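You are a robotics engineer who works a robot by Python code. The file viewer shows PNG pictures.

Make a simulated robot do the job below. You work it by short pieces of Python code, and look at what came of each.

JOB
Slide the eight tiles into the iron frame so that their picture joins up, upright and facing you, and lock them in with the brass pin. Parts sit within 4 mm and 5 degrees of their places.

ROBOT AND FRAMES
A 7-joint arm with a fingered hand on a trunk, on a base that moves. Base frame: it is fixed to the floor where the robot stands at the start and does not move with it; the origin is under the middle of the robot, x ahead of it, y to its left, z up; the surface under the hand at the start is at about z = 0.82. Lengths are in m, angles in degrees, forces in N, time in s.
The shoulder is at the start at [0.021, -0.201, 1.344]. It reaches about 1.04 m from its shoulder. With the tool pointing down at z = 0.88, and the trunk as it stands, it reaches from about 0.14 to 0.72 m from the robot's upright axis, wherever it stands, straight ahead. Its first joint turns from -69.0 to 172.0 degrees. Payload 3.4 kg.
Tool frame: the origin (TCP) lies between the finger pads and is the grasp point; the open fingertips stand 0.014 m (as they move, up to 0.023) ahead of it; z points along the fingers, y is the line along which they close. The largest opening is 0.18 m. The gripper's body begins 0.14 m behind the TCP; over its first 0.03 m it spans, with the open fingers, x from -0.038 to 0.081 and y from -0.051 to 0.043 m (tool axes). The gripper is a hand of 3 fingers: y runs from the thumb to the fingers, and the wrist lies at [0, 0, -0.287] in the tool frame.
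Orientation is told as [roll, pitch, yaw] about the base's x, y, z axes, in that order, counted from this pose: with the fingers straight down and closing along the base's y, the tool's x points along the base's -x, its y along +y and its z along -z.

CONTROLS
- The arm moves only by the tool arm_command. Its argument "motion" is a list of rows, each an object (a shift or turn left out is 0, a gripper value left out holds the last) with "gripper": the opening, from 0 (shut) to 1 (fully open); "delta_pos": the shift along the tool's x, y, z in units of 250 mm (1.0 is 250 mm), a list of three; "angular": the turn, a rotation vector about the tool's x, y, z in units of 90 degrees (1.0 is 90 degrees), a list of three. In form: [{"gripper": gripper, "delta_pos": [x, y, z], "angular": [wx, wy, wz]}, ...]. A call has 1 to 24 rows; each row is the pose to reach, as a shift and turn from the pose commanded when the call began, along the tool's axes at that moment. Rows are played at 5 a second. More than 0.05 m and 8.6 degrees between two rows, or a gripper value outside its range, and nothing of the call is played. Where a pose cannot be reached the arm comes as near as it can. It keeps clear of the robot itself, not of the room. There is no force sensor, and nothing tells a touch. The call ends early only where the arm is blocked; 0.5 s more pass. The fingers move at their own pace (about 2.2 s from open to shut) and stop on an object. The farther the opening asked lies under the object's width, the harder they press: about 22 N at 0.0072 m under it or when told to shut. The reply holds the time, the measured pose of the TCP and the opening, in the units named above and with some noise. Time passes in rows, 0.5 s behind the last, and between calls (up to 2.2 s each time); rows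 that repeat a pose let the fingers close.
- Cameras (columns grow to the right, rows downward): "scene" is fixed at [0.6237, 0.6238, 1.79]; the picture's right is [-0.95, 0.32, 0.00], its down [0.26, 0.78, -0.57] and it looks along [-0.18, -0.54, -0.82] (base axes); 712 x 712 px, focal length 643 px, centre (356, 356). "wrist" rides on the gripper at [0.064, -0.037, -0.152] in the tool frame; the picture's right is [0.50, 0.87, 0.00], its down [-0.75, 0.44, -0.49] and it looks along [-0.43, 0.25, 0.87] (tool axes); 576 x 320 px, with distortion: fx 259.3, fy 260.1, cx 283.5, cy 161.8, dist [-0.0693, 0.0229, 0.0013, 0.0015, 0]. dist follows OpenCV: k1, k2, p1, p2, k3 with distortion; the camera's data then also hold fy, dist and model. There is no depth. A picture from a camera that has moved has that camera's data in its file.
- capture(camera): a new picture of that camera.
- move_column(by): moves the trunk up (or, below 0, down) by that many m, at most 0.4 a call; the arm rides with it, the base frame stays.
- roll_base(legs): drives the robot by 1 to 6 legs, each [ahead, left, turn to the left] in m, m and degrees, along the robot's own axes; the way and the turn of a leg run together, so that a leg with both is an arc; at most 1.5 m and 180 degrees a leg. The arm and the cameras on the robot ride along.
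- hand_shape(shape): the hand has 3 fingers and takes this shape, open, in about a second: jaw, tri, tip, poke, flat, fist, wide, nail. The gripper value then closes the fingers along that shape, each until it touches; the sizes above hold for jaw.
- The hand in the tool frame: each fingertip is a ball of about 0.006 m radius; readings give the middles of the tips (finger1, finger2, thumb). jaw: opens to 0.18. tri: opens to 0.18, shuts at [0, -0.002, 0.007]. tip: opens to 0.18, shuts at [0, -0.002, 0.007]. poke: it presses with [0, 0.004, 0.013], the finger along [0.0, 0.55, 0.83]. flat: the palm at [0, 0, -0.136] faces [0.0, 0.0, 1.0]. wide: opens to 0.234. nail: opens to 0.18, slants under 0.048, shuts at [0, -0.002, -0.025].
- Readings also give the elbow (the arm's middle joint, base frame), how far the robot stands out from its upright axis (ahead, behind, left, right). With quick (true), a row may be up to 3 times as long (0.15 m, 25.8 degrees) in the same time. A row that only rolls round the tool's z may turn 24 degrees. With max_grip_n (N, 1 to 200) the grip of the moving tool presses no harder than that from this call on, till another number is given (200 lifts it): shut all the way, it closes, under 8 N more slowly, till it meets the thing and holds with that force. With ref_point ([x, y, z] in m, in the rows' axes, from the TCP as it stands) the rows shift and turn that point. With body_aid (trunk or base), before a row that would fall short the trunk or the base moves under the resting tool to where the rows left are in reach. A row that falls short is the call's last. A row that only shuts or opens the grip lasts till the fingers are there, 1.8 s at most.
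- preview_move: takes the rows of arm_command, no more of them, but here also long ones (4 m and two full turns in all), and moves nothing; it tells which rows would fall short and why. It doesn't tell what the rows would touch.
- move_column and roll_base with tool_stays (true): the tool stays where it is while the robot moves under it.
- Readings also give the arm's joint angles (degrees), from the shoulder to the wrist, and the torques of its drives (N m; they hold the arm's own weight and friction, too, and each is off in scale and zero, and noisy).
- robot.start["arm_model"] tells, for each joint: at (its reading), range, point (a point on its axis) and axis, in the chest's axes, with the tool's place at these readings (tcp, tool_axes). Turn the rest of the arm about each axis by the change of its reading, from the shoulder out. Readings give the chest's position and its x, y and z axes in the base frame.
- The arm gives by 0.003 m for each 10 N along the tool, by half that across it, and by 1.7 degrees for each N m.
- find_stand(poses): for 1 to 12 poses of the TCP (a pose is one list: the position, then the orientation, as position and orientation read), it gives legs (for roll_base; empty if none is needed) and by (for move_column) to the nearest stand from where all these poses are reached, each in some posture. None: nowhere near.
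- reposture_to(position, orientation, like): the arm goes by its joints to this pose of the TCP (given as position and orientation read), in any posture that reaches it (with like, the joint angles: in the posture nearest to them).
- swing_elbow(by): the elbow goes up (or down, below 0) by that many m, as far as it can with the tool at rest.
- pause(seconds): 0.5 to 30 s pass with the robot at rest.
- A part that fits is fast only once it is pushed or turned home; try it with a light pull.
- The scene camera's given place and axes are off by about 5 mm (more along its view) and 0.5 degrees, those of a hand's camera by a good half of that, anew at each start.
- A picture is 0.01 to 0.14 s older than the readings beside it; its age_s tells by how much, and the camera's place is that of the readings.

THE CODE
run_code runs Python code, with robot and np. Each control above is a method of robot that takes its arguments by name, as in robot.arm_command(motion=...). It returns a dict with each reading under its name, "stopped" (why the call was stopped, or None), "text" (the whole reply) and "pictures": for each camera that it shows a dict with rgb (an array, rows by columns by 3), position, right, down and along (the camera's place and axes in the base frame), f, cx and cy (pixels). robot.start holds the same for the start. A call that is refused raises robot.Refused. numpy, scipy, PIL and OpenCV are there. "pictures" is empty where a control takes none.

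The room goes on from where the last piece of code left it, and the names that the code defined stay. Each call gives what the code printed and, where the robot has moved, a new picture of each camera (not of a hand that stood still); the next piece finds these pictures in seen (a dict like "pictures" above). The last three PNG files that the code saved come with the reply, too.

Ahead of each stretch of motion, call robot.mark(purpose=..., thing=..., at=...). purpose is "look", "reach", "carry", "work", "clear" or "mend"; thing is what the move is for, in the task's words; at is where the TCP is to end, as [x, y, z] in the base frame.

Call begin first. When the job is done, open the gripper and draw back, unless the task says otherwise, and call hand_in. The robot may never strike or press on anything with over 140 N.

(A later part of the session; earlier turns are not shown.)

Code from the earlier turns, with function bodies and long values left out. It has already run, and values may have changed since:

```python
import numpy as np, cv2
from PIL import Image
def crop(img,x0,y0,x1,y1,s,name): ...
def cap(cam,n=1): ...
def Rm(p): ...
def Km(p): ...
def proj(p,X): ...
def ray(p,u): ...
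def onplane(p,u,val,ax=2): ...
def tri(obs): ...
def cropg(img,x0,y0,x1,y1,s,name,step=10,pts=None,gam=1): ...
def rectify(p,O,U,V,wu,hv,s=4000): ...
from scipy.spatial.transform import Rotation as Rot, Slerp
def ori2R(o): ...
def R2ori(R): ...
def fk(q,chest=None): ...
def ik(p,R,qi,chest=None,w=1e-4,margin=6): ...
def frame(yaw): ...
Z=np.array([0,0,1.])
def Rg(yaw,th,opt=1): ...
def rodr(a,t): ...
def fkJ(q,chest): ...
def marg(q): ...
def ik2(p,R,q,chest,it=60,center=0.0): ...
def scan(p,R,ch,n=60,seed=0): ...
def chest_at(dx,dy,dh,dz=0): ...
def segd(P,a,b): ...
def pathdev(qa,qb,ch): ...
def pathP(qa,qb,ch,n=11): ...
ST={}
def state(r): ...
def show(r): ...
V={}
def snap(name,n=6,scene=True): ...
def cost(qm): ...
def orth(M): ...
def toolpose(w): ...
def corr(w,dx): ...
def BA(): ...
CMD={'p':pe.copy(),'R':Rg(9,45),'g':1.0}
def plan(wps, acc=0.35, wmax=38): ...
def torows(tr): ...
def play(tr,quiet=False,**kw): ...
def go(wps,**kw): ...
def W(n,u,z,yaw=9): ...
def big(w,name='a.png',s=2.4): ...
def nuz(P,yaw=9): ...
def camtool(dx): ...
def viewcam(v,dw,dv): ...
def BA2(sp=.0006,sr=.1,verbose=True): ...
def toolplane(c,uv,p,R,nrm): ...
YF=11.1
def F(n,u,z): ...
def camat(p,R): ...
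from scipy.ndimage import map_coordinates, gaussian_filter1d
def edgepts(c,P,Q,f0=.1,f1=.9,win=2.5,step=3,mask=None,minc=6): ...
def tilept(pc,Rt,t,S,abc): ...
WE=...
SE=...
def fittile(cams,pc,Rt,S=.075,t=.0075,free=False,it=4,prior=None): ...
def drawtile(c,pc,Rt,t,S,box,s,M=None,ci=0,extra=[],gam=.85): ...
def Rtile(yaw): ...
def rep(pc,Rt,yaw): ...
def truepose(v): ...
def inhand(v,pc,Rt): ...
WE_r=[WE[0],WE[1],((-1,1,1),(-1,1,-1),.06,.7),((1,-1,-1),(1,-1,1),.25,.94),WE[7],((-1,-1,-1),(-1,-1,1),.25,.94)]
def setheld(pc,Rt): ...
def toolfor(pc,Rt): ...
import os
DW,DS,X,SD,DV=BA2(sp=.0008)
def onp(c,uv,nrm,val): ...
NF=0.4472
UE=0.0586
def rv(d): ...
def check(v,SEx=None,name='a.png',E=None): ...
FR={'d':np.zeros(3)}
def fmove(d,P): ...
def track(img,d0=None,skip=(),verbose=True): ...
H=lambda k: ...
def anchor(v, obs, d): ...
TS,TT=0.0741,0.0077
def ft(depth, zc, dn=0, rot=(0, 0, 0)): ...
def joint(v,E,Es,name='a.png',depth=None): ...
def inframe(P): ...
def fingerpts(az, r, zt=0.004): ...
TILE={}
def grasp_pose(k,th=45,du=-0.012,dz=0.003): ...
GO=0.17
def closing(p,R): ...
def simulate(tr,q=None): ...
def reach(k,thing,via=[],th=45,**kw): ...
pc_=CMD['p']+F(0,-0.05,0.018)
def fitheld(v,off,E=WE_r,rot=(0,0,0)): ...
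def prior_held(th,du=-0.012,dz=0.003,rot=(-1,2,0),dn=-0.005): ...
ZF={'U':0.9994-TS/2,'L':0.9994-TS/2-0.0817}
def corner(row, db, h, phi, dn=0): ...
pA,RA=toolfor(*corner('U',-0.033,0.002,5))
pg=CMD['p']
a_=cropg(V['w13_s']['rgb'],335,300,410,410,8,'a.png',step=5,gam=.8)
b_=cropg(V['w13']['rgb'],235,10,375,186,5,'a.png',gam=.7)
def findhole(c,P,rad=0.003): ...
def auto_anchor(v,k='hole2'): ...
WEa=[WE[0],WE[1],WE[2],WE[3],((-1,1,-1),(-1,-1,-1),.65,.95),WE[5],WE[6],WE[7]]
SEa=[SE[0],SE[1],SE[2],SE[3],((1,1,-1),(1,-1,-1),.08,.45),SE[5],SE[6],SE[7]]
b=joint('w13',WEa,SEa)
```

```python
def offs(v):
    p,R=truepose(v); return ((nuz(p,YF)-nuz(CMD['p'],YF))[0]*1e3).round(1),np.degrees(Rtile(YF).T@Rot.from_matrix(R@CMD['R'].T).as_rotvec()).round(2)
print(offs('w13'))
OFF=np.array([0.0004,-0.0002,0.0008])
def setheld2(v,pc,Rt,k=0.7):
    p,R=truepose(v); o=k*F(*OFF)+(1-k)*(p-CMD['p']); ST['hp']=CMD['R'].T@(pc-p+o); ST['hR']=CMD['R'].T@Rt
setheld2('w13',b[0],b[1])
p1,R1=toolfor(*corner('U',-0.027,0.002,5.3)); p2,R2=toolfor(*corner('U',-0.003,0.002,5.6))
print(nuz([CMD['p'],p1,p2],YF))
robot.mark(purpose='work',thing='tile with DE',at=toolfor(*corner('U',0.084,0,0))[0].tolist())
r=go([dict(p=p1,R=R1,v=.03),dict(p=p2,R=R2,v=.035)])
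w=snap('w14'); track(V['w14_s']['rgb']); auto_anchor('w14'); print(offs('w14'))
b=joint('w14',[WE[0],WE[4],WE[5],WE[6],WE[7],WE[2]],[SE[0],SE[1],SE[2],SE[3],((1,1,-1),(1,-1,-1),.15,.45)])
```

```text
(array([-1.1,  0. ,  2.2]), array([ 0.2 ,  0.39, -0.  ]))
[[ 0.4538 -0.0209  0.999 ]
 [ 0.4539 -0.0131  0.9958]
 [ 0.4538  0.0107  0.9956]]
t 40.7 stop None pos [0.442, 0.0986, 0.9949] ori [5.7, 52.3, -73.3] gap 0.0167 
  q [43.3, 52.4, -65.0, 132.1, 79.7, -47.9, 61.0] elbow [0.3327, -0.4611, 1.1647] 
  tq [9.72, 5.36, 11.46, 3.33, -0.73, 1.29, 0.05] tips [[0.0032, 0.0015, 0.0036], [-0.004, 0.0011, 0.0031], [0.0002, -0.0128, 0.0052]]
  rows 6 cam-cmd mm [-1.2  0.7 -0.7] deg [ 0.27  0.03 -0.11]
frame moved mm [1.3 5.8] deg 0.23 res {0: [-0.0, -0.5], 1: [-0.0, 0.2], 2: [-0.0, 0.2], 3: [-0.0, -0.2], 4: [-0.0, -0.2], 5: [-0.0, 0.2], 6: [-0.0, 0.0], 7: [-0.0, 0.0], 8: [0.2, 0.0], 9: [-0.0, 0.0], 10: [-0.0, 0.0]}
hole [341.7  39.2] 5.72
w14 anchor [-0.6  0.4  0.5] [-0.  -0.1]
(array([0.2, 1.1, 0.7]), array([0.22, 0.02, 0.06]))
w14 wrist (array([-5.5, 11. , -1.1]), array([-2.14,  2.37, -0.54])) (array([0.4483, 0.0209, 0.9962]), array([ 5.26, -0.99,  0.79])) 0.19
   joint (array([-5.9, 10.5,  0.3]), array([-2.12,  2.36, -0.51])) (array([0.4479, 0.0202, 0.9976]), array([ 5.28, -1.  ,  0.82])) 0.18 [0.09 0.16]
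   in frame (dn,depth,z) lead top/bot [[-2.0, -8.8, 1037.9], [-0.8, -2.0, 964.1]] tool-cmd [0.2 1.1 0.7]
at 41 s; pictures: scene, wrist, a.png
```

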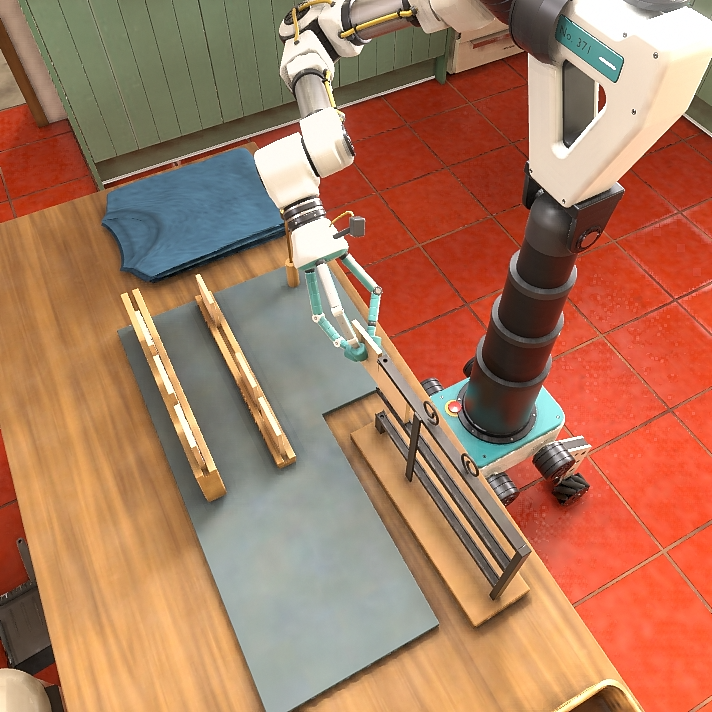

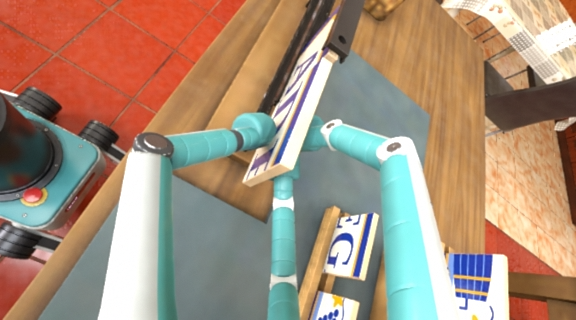

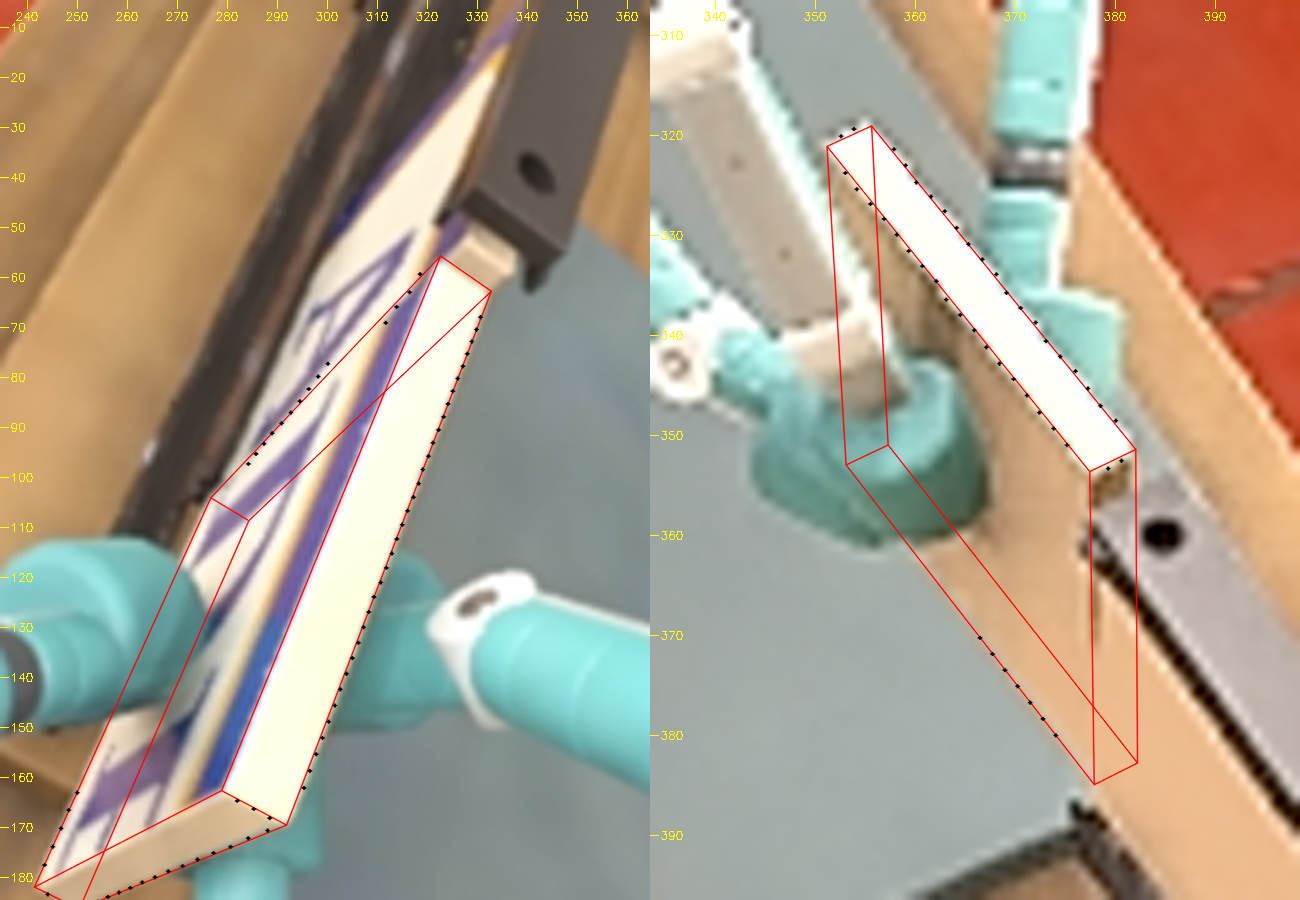

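```python
def entry(row,dn=0.0003,last=0.017):
    S_=[(-0.001,0.0017,5.2,.015),(0.003,0.0016,5.2,.015),(0.0048,-0.0004,5.1,.012),(0.009,-0.0003,4.2,.018),(last,0.0,1.5,.025)]
    out=[]
    for db,h,phi,v in S_:
        p,R=toolfor(*corner(row,db,h,phi,dn)); out.append(dict(p=p,R=R,v=v))
    return out
setheld2('w14',b[0],b[1],k=0.4)
wps=entry('U'); print(nuz([CMD['p']]+[w['p'] for w in wps],YF))
r=go(wps); w=snap('w15'); d=track(V['w15_s']['rgb']); FR['d']=d; auto_anchor('w15'); print(offs('w15'))
WEi=[((1,-1,1),(1,1,1),.06,.65),WE[4],WE[5],WE[6],WE[7]]
SEi=[((1,-1,1),(1,1,1),.08,.6),((-1,-1,1),(-1,1,1),.08,.6),SE[2],((1,1,-1),(1,-1,-1),.3,.45)]
b=joint('w15',WEi,SEi)
```

```text
[[0.4538 0.0107 0.9956]
 [0.4547 0.0122 0.9955]
 [0.4547 0.0162 0.9956]
 [0.4546 0.0181 0.9939]
 [0.4546 0.0228 0.995 ]
 [0.4546 0.0323 0.9975]]
t 43.0 stop None pos [0.4403, 0.1192, 0.9984] ori [3.4, 48.6, -75.8] gap 0.0159 
  q [45.7, 47.8, -66.5, 132.3, 74.0, -53.1, 69.6] elbow [0.3533, -0.4385, 1.1577] 
  tq [11.06, 3.9, 11.67, 2.87, -0.63, 1.04, 0.13] tips [[0.0046, 0.0009, 0.0037], [-0.004, 0.0011, 0.0031], [0.0002, -0.0128, 0.0052]]
  rows 10 cam-cmd mm [ 0.4 -0.   0.9] deg [ 0.22  0.2  -0.04]
frame moved mm [1.3 5.8] deg 0.25 res {0: [-0.0, -0.3], 1: [-0.0, -0.0], 2: [-0.0, 0.2], 3: [0.0, -0.2], 4: [-0.1, -0.0], 5: [0.0, 0.1], 6: [0.0, -0.0], 7: [-0.2, -0.0], 8: [0.2, -0.0], 9: [0.0, 0.2], 10: [0.0, -0.0]}
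hole [328.8  62.1] 5.14
w15 anchor [-0.3  0.2  0.2] [-0. -0.]
(array([ 0.3, -0.2,  2.1]), array([ 0.33,  0.05, -0.08]))
w15 wrist (array([-4.6, 12.2, -5.5]), array([-2.52,  2.83, -0.14])) (array([0.4506, 0.0427, 0.9947]), array([1.2 , 0.49, 0.24])) 0.14
   joint (array([-4.9, 11.6, -4.8]), array([-2.59,  3.3 ,  0.01])) (array([0.4503, 0.0421, 0.9954]), array([1.13, 0.96, 0.41])) 0.33 [-0.28  0.04]
   in frame (dn,depth,z) lead top/bot [[1.9, 15.9, 1033.1], [0.7, 17.4, 959.1]] tool-cmd [ 0.3 -0.2  2.1]
at 43 s; pictures: scene, wrist, a.png
```

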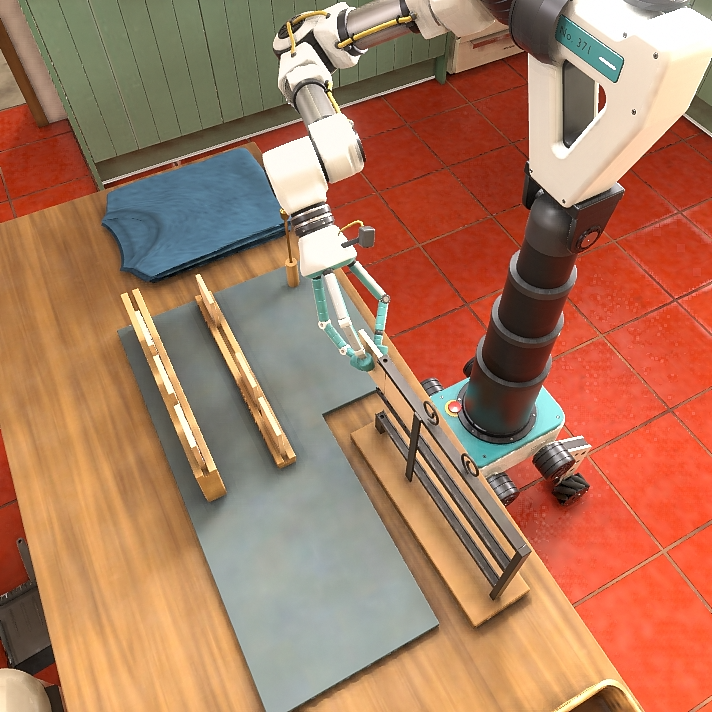

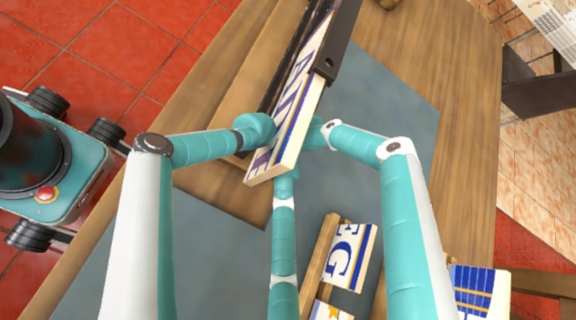

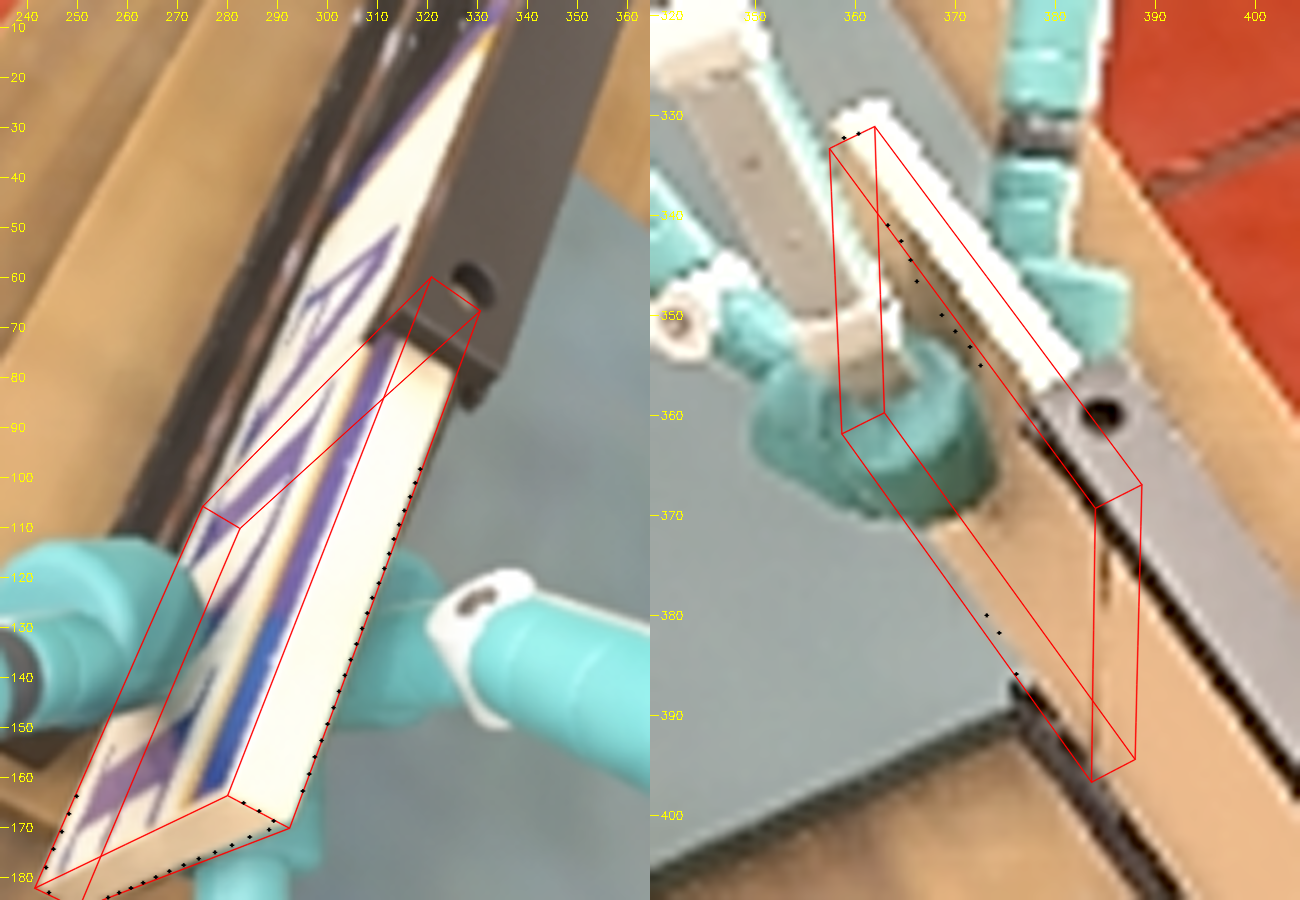

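```python
def joint(v,E,Es,name='a.png',init=None):
    p,R=truepose(v); cw=viewcam(v,DW,DV.get(v,np.zeros(6))); cs=corr(V[v+'_s'],DS)
    p0,R0_=(p+R@ST['tp'],R@ST['tR']) if init is None else init
    a=fittile([(cw,E)],p0,R0_,S=TS,t=TT); rr=a[0]-cw['position']; rr/=np.linalg.norm(rr); best=None
    for k in (-.0015,0,.0015):
        q=a[0]+rr*((p0-a[0])@rr+k); b=fittile([(cw,E),(cs,Es)],q,a[1],S=TS,t=TT)
        sc=b[4]['rms']-0.002*sum(len(m[3]) for m in b[4]['M'] if m[0]==1)
        if best is None or sc<best[0]: best=(sc,b)
    b=best[1]
    print(v,'wrist',inhand(v,a[0],a[1]),a[4]['rms'],'\n   joint',inhand(v,b[0],b[1]),'rot',rep(b[0],b[1],YF+FR['d'][2])[1],b[4]['rms'],b[4]['bias'])
    print('   (dn,depth,z) lead top/bot, centre',inframe([tilept(*b[:4],(0,1,1)),tilept(*b[:4],(0,1,-1)),b[0]]).tolist(),'tool-cmd',offs(v))
    u=proj(cs,b[0])[0].astype(int)
    im1=drawtile(cw,*b[:4],(230,15,360,195),5,b[4]['M'],0); im2=drawtile(cs,*b[:4],(u[0]-32,u[1]-45,u[0]+33,u[1]+45),10,b[4]['M'],1)
    os.remove('tmp.png'); Image.fromarray(np.hstack([im1,im2])).save(name)
    ST['tp'],ST['tR']=R.T@(b[0]-p),R.T@b[1]; return b
ST['tp']=Rg(0,45).T@np.array([-.0059,.0105,.0003]); ST['tR']=Rg(0,45).T@rv([-2.1,2.4,-.5])
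b=joint('w15',WEi,SEi)
```

```text
w15 wrist (array([-4.6, 12.2, -5.7]), array([-2.57,  2.86, -0.2 ])) 0.14 
   joint (array([-5.9, 10.9, -0.3]), array([-2.  ,  2.34,  0.16])) rot [ 1.72 -0.01  0.53] 0.13 [0.05 0.14]
   (dn,depth,z) lead top/bot, centre [[0.0, 14.5, 1037.8], [0.0, 16.7, 963.8], [0.4, -21.4, 999.7]] tool-cmd (array([ 0.3, -0.2,  2.1]), array([ 0.33,  0.05, -0.08]))
at 43 s; pictures: a.png
```

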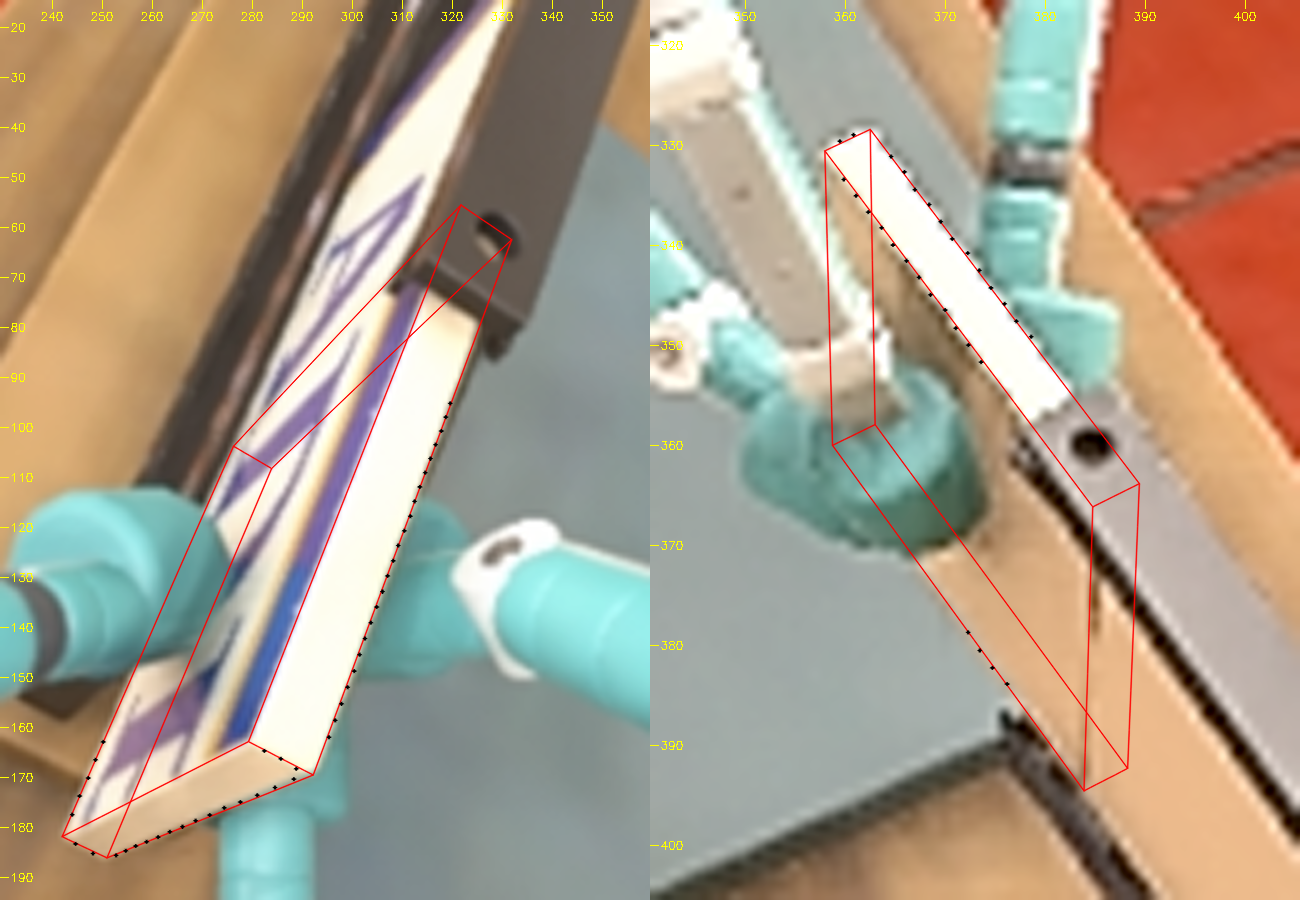

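```python
setheld2('w15',b[0],b[1],k=0.4)
p1,R1=toolfor(*corner('U',0.028,0.0005,0.3)); p2,R2=toolfor(*corner('U',0.062,0.0005,0.1))
print(nuz([CMD['p'],p1,p2],YF))
r=go([dict(p=p1,R=R1,v=.035),dict(p=p2,R=R2,v=.055)]); w=snap('w16'); d=track(V['w16_s']['rgb']); FR['d']=d; auto_anchor('w16'); print(offs('w16'))
a_=cropg(V['w16_s']['rgb'],355,335,430,445,8,'a.png',step=5,gam=.8); b_=cropg(V['w16']['rgb'],235,20,375,196,5,'a.png',gam=.7); Image.fromarray(np.hstack([b_,a_])).save('a.png')
```

```text
[[0.4546 0.0323 0.9975]
 [0.4541 0.0444 0.9984]
 [0.4539 0.0785 0.9985]]
t 44.7 stop None pos [0.431, 0.163, 0.9984] ori [3.4, 46.9, -76.3] gap 0.016 
  q [46.8, 40.2, -68.8, 131.1, 66.4, -57.1, 77.3] elbow [0.3743, -0.3917, 1.1386] 
  tq [11.25, 1.95, 12.15, 3.43, -0.92, 1.15, 0.14] tips [[0.0046, 0.0009, 0.0037], [-0.004, 0.0011, 0.0031], [0.0002, -0.0128, 0.0052]]
  rows 6 cam-cmd mm [ 0.7 -1.5 -0.1] deg [ 0.16  0.09 -0.01]
frame moved mm [1.4 5.8] deg 0.25 res {0: [0.0, -0.3], 1: [0.0, 0.2], 2: [0.0, 0.2], 3: [-0.0, -0.2], 4: [-0.0, -0.2], 5: [-0.0, 0.2], 6: [-0.0, -0.0], 7: [-0.0, -0.0], 8: [0.2, -0.0], 9: [-0.0, 0.2], 10: [-0.0, -0.0]}
hole [303.6 127. ] 7.01
w16 anchor [-0.   0.8  0.5] [ 0.  -0.1]
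(array([ 1.1, -1.1,  1.3]), array([0.18, 0.12, 0.01]))
at 45 s; pictures: scene, wrist, a.png
```

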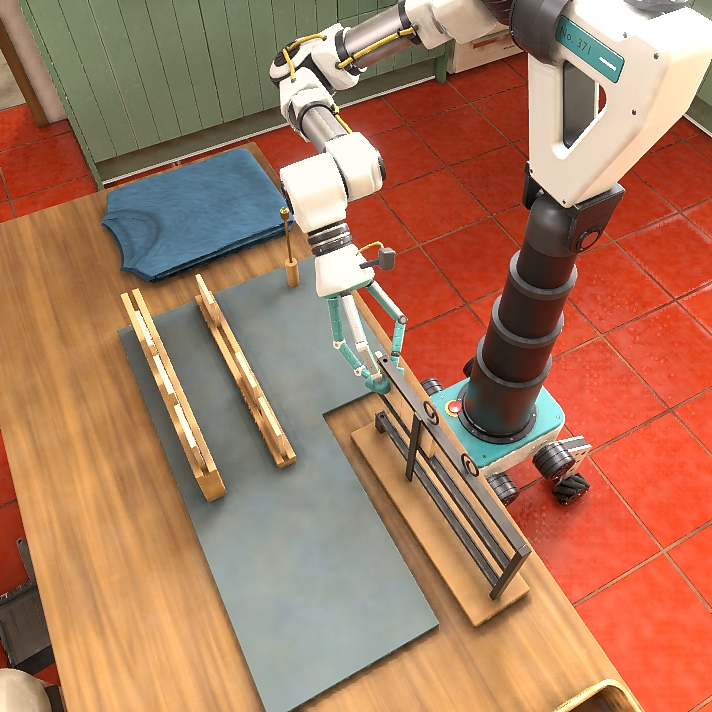

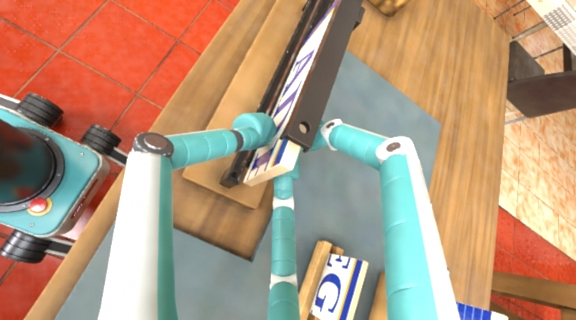

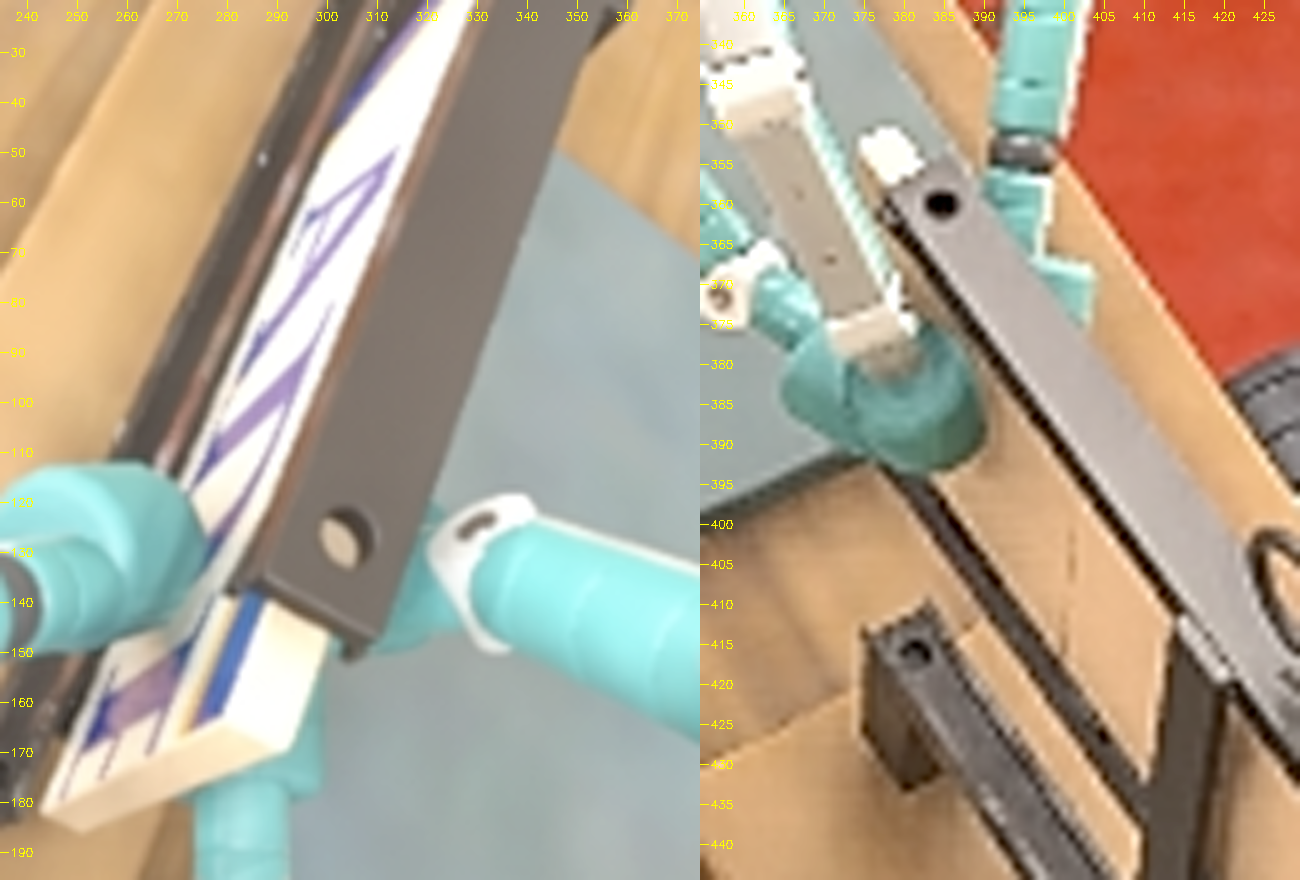

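```python
def fr(dn,du,dz): return W(dn,du,dz,YF+FR['d'][2])
def release(thing,back=0.075,up=0.006):
    p=CMD['p'].copy(); R=CMD['R']; pe_=p+fr(-0.001,-back,up)
    robot.mark(purpose='clear',thing=thing,at=pe_.tolist())
    tr=[(p,R,0.16)]; CMD['g']=0.16; tr+=plan([dict(p=pe_,g=0.17,v=.12)]); return play(tr,quiet=True)
r=go([dict(p=CMD['p']+fr(-0.0002,0.027,0),v=.05)],quiet=True); w=snap('w17'); FR['d']=track(V['w17_s']['rgb'])
release('tile with DE'); w=snap('w18'); FR['d']=track(V['w18_s']['rgb'])
a_=cropg(V['w17']['rgb'],215,15,365,215,4,'a.png',gam=.7); b_=cropg(V['w18']['rgb'],215,0,365,200,4,'a.png',gam=.7); Image.fromarray(np.hstack([a_,b_])).save('a.png')
print(nuz(CMD['p']))
pg,Rp=grasp_pose('F4',dz=0.004); print(nuz(pg))
```

```text
rows 4 cam-cmd mm [-0.3 -2.6 -0.1] deg [ 0.06  0.07 -0.12]
frame moved mm [1.3 5.7] deg 0.25 res {1: [-0.0, 0.2], 2: [0.1, 0.2], 3: [-0.1, -0.2], 4: [-0.1, -0.2], 5: [0.0, 0.0], 6: [0.0, 0.0], 7: [-0.0, 0.0], 8: [0.1, 0.0], 9: [-0.0, 0.0], 10: [0.0, 0.0]}
  rows 6 cam-cmd mm [-1.7  0.8  0.1] deg [ 0.26  0.12 -0.01]
frame moved mm [1.3 5.8] deg 0.23 res {0: [-0.0, 0.0], 1: [-0.0, 0.0], 2: [0.1, 0.2], 3: [-0.0, -0.2], 4: [-0.0, -0.2], 5: [-0.0, 0.2], 6: [-0.0, -0.0], 7: [-0.0, 0.0], 8: [0.1, 0.0], 9: [-0.0, 0.0], 10: [-0.0, 0.0]}
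[[0.4515 0.0471 1.0045]]
[[0.6139 0.0138 0.8848]]
at 49 s; pictures: scene, wrist, a.png
```

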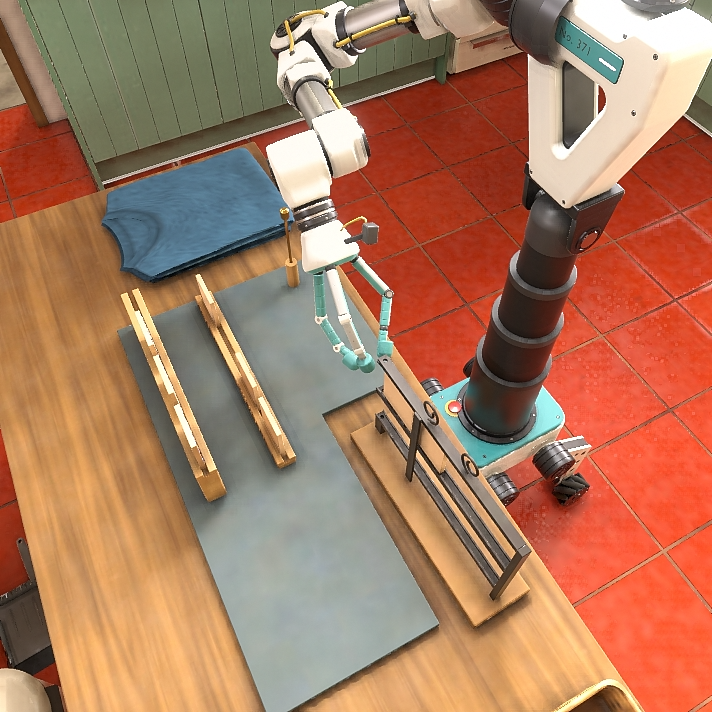

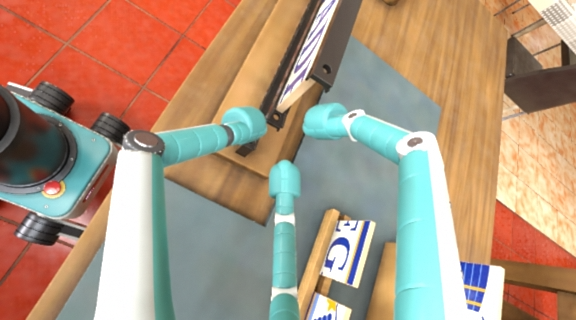

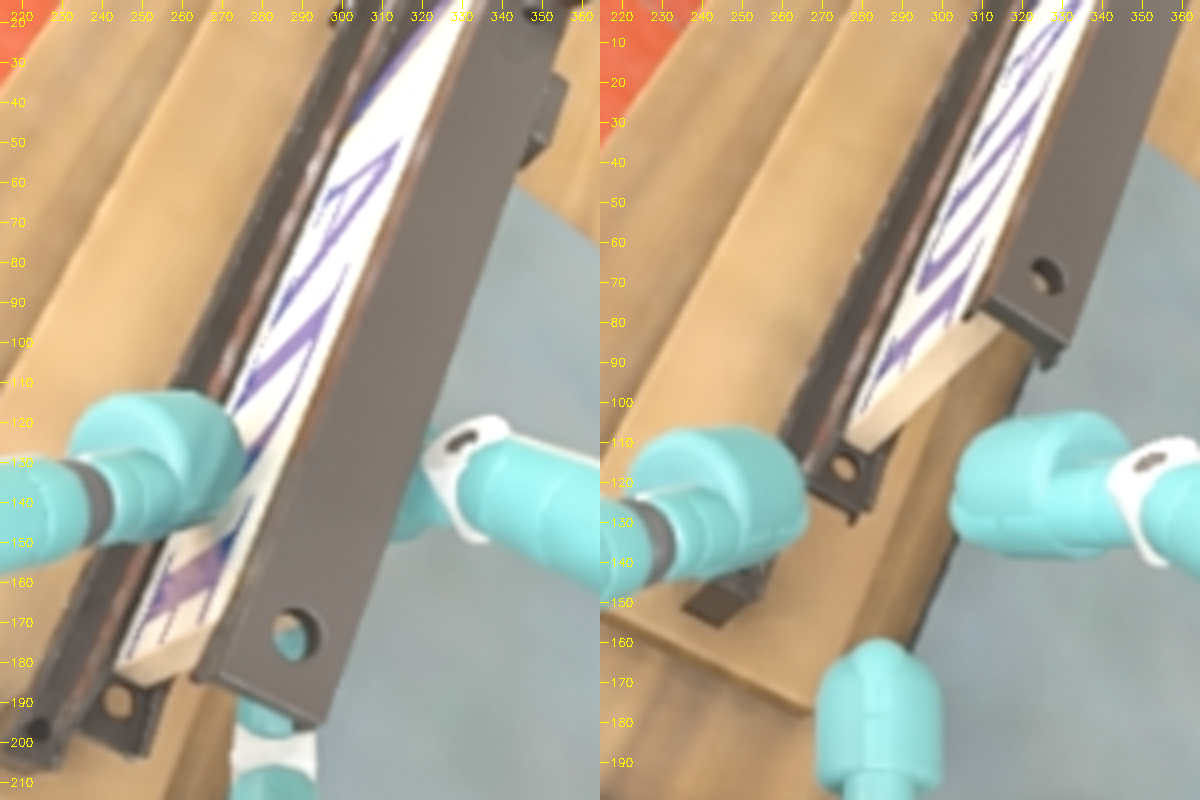

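```python
r=reach('F4','tile with EG',dz=0.004); w=snap('w19')
a=fitheld('w19',[-0.003,0.012,-0.002],rot=(0,1,0))
b_=cropg(V['w19']['rgb'],225,25,365,215,5,'a.png',gam=.9)
```

```text
t 52.8 stop None pos [0.6032, 0.1091, 0.8854] ori [-0.2, 45.2, -81.2] gap 0.0186 
  q [49.5, 35.5, -66.1, 94.9, 88.5, -55.8, 43.7] elbow [0.3878, -0.3633, 1.1401] 
  tq [14.4, 3.56, 13.01, 3.33, -0.32, 0.76, 0.11] tips [[0.0045, 0.0046, 0.0028], [-0.0031, 0.0038, 0.0029], [-0.0006, -0.011, 0.0037]]
  rows 17 cam-cmd mm [-1.  -0.6  0.6] deg [ 0.18  0.17 -0.06]
w19 (array([-1.8, 13.4, -2.5]), array([-1.42, -0.03,  1.6 ])) (array([0.6109, 0.0266, 0.8832]), array([-1.26,  0.08,  1.47])) 0.42
at 53 s; pictures: scene, wrist, a.png
```

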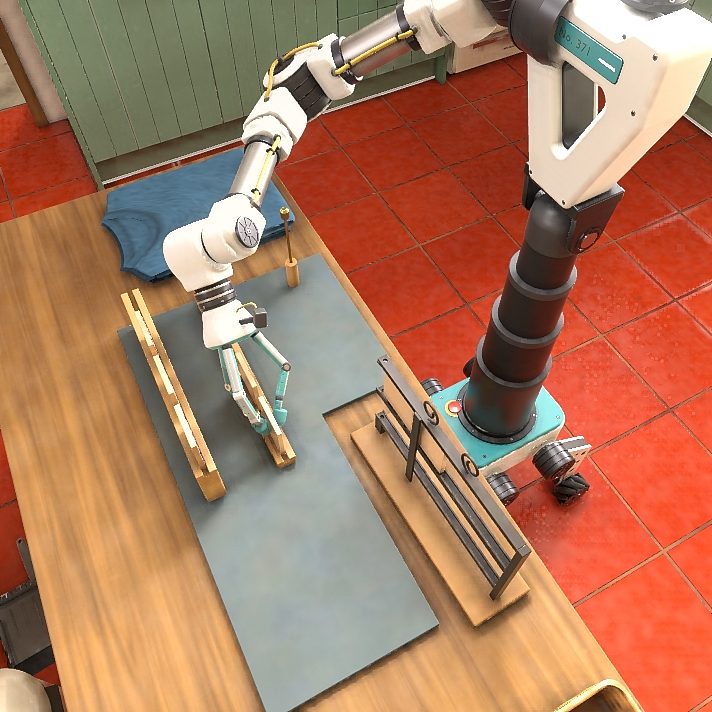

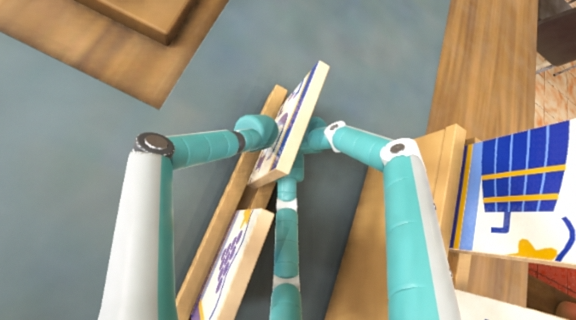

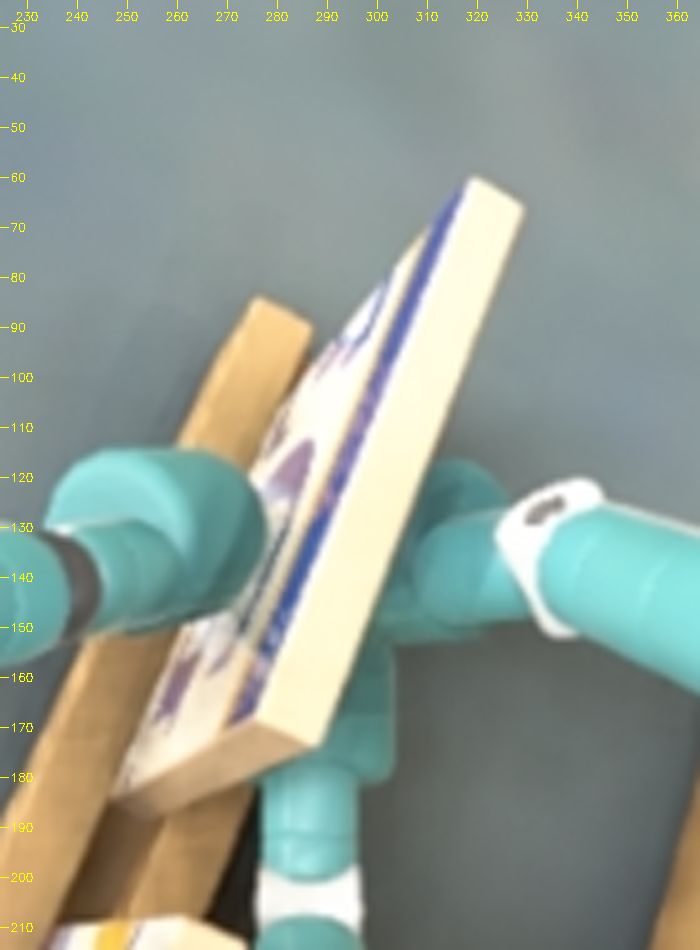

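```python
def carry(row,thing,lift=0.10,via=None,pre=(0,-0.03,0.008),db=-0.008):
    pA,RA=toolfor(*corner(row,db,0.0015,5)); pg=CMD['p']
    robot.mark(purpose='carry',thing=thing,at=pA.tolist())
    return go([dict(p=pg+Z*0.012,v=.05),dict(p=pg+Z*lift,v=.16,r=.03)]+(via or [])+[dict(p=pA+fr(*pre),R=RA,v=.2,r=.025),dict(p=pA,v=.04)])
def measure(v,row,rot=None,E=None,Es=None,th=45):
    snap(v); FR['d']=track(V[v+'_s']['rgb'],verbose=False,skip=(0,) if row=='U' else (0,1)); print('frame',(FR['d']*[1e3,1e3,1]).round(2)); auto_anchor(v,'hole2' if row=='U' else 'hole1')
    p,R=truepose(v); cw=viewcam(v,DW,DV[v]); best=None
    # coarse search over the lean and turn of the tile in the pinch
    for ro in (-4,-2,0,2,4):
        for ya in (-2,1.5):
            Rn=R@Rg(0,th).T; a=fittile([(cw,E or WEa)],p+R@ST['hp'],Rn@rv([-1,ro,ya]),S=TS,t=TT,it=3)
            sc=a[4]['rms']-0.004*sum(len(m[3]) for m in a[4]['M'])
            if best is None or sc<best[0]: best=(sc,a)
    return joint(v,E or WEa,Es or SEa,init=best[1][:2])
prior_held(45,dz=0.003,du=-0.011,rot=(-1,-1,0))
r=carry('U','tile with EG')
SEb=[SE[0],SE[1],SE[2],SE[3],((1,1,-1),(1,-1,-1),.08,.45),((-1,1,1),(-1,1,-1),.45,.9),SE[6],((1,1,1),(1,1,-1),.45,.9)]
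b=measure('w20','U',Es=SEb)
```

```text
t 55.9 stop None pos [0.4435, 0.0936, 0.997] ori [-1.6, 51.0, -79.8] gap 0.0185 
  q [44.8, 52.0, -64.0, 131.0, 83.7, -51.3, 63.4] elbow [0.3415, -0.459, 1.1703] 
  tq [10.01, 5.39, 12.11, 2.9, -0.73, 1.23, 0.11] tips [[0.0045, 0.0046, 0.0028], [-0.0031, 0.0038, 0.0029], [-0.0006, -0.011, 0.0037]]
  rows 14 cam-cmd mm [-0.8  1.2 -1.3] deg [0.01 0.01 0.02]
frame [1.28 5.75 0.22]
hole [336.8  31.6] 5.86
w20 anchor [0.6 0.1 0.1] [0.1 0. ]
w20 wrist (array([-3.7, 10.1, -3.4]), array([-0.92, -1.12,  0.5 ])) 0.2 
   joint (array([-3.8,  9.9, -3.1]), array([-1.03, -1.12,  0.43])) rot [ 4.93 -0.08  0.36] 0.17 [0.12 0.16]
   (dn,depth,z) lead top/bot, centre [[0.7, -15.3, 1037.1], [0.8, -9.0, 963.3], [1.0, -49.1, 997.0]] tool-cmd (array([-0.2,  0. ,  0.7]), array([-0.04,  0.07, -0.07]))
at 56 s; pictures: scene, wrist, a.png
```

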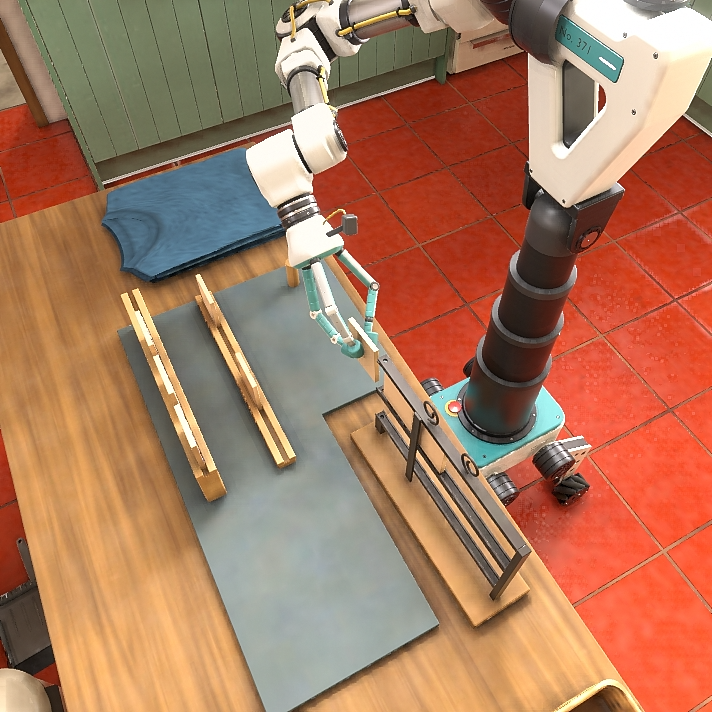

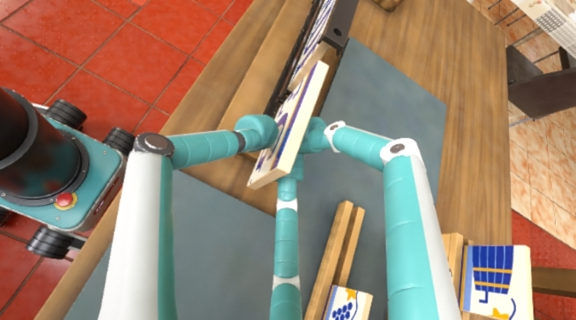

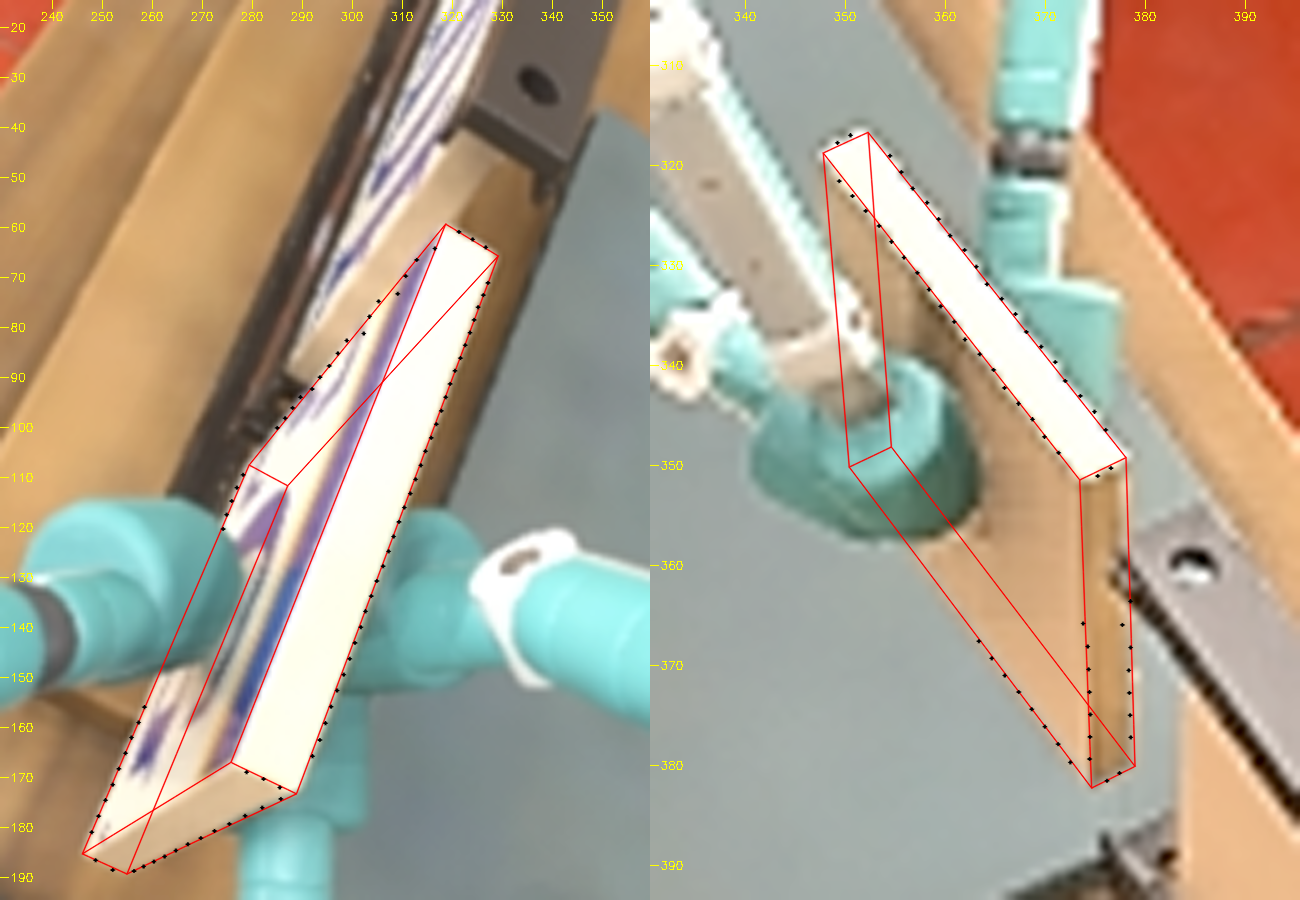

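```python
setheld2('w20',b[0],b[1],k=0.6)
wps=entry('U',dn=0.0); wps[0]['p']=toolfor(*corner('U',-0.003,0.0017,5.2,0))[0]; wps[0]['v']=.02
robot.mark(purpose='work',thing='tile with EG',at=toolfor(*corner('U',0.089,0,0))[0].tolist())
r=go(wps,quiet=True); w=snap('w21'); d=track(V['w21_s']['rgb']); FR['d']=d; auto_anchor('w21')
b=joint('w21',WEi,SEi)
```

```text
rows 10 cam-cmd mm [1.1 1.  0.5] deg [ 0.04  0.01 -0.22]
frame moved mm [1.3 5.8] deg 0.23 res {0: [-0.1, -0.5], 1: [0.1, 0.0], 2: [0.1, 0.2], 3: [-0.0, -0.1], 4: [-0.0, -0.1], 5: [-0.0, 0.1], 6: [-0.0, -0.1], 7: [-0.1, 0.0], 8: [0.2, 0.0], 9: [0.0, 0.2], 10: [0.0, 0.0]}
hole [323.9  65.7] 5.36
w21 anchor [ 0.3 -0.1 -0.1] [0. 0.]
w21 wrist (array([-2.5, 11.1, -8.5]), array([-2.91, -0.56,  0.35])) 0.14 
   joint (array([-3.7,  9.9, -3.4]), array([-2.44, -0.98,  0.64])) rot [0.29 0.09 0.08] 0.12 [0.06 0.13]
   (dn,depth,z) lead top/bot, centre [[0.7, 15.5, 1037.1], [0.6, 15.9, 963.0], [0.7, -21.4, 999.9]] tool-cmd (array([ 0.8, -0.4,  2. ]), array([ 0.16,  0.02, -0.21]))
at 58 s; pictures: scene, wrist, a.png
```

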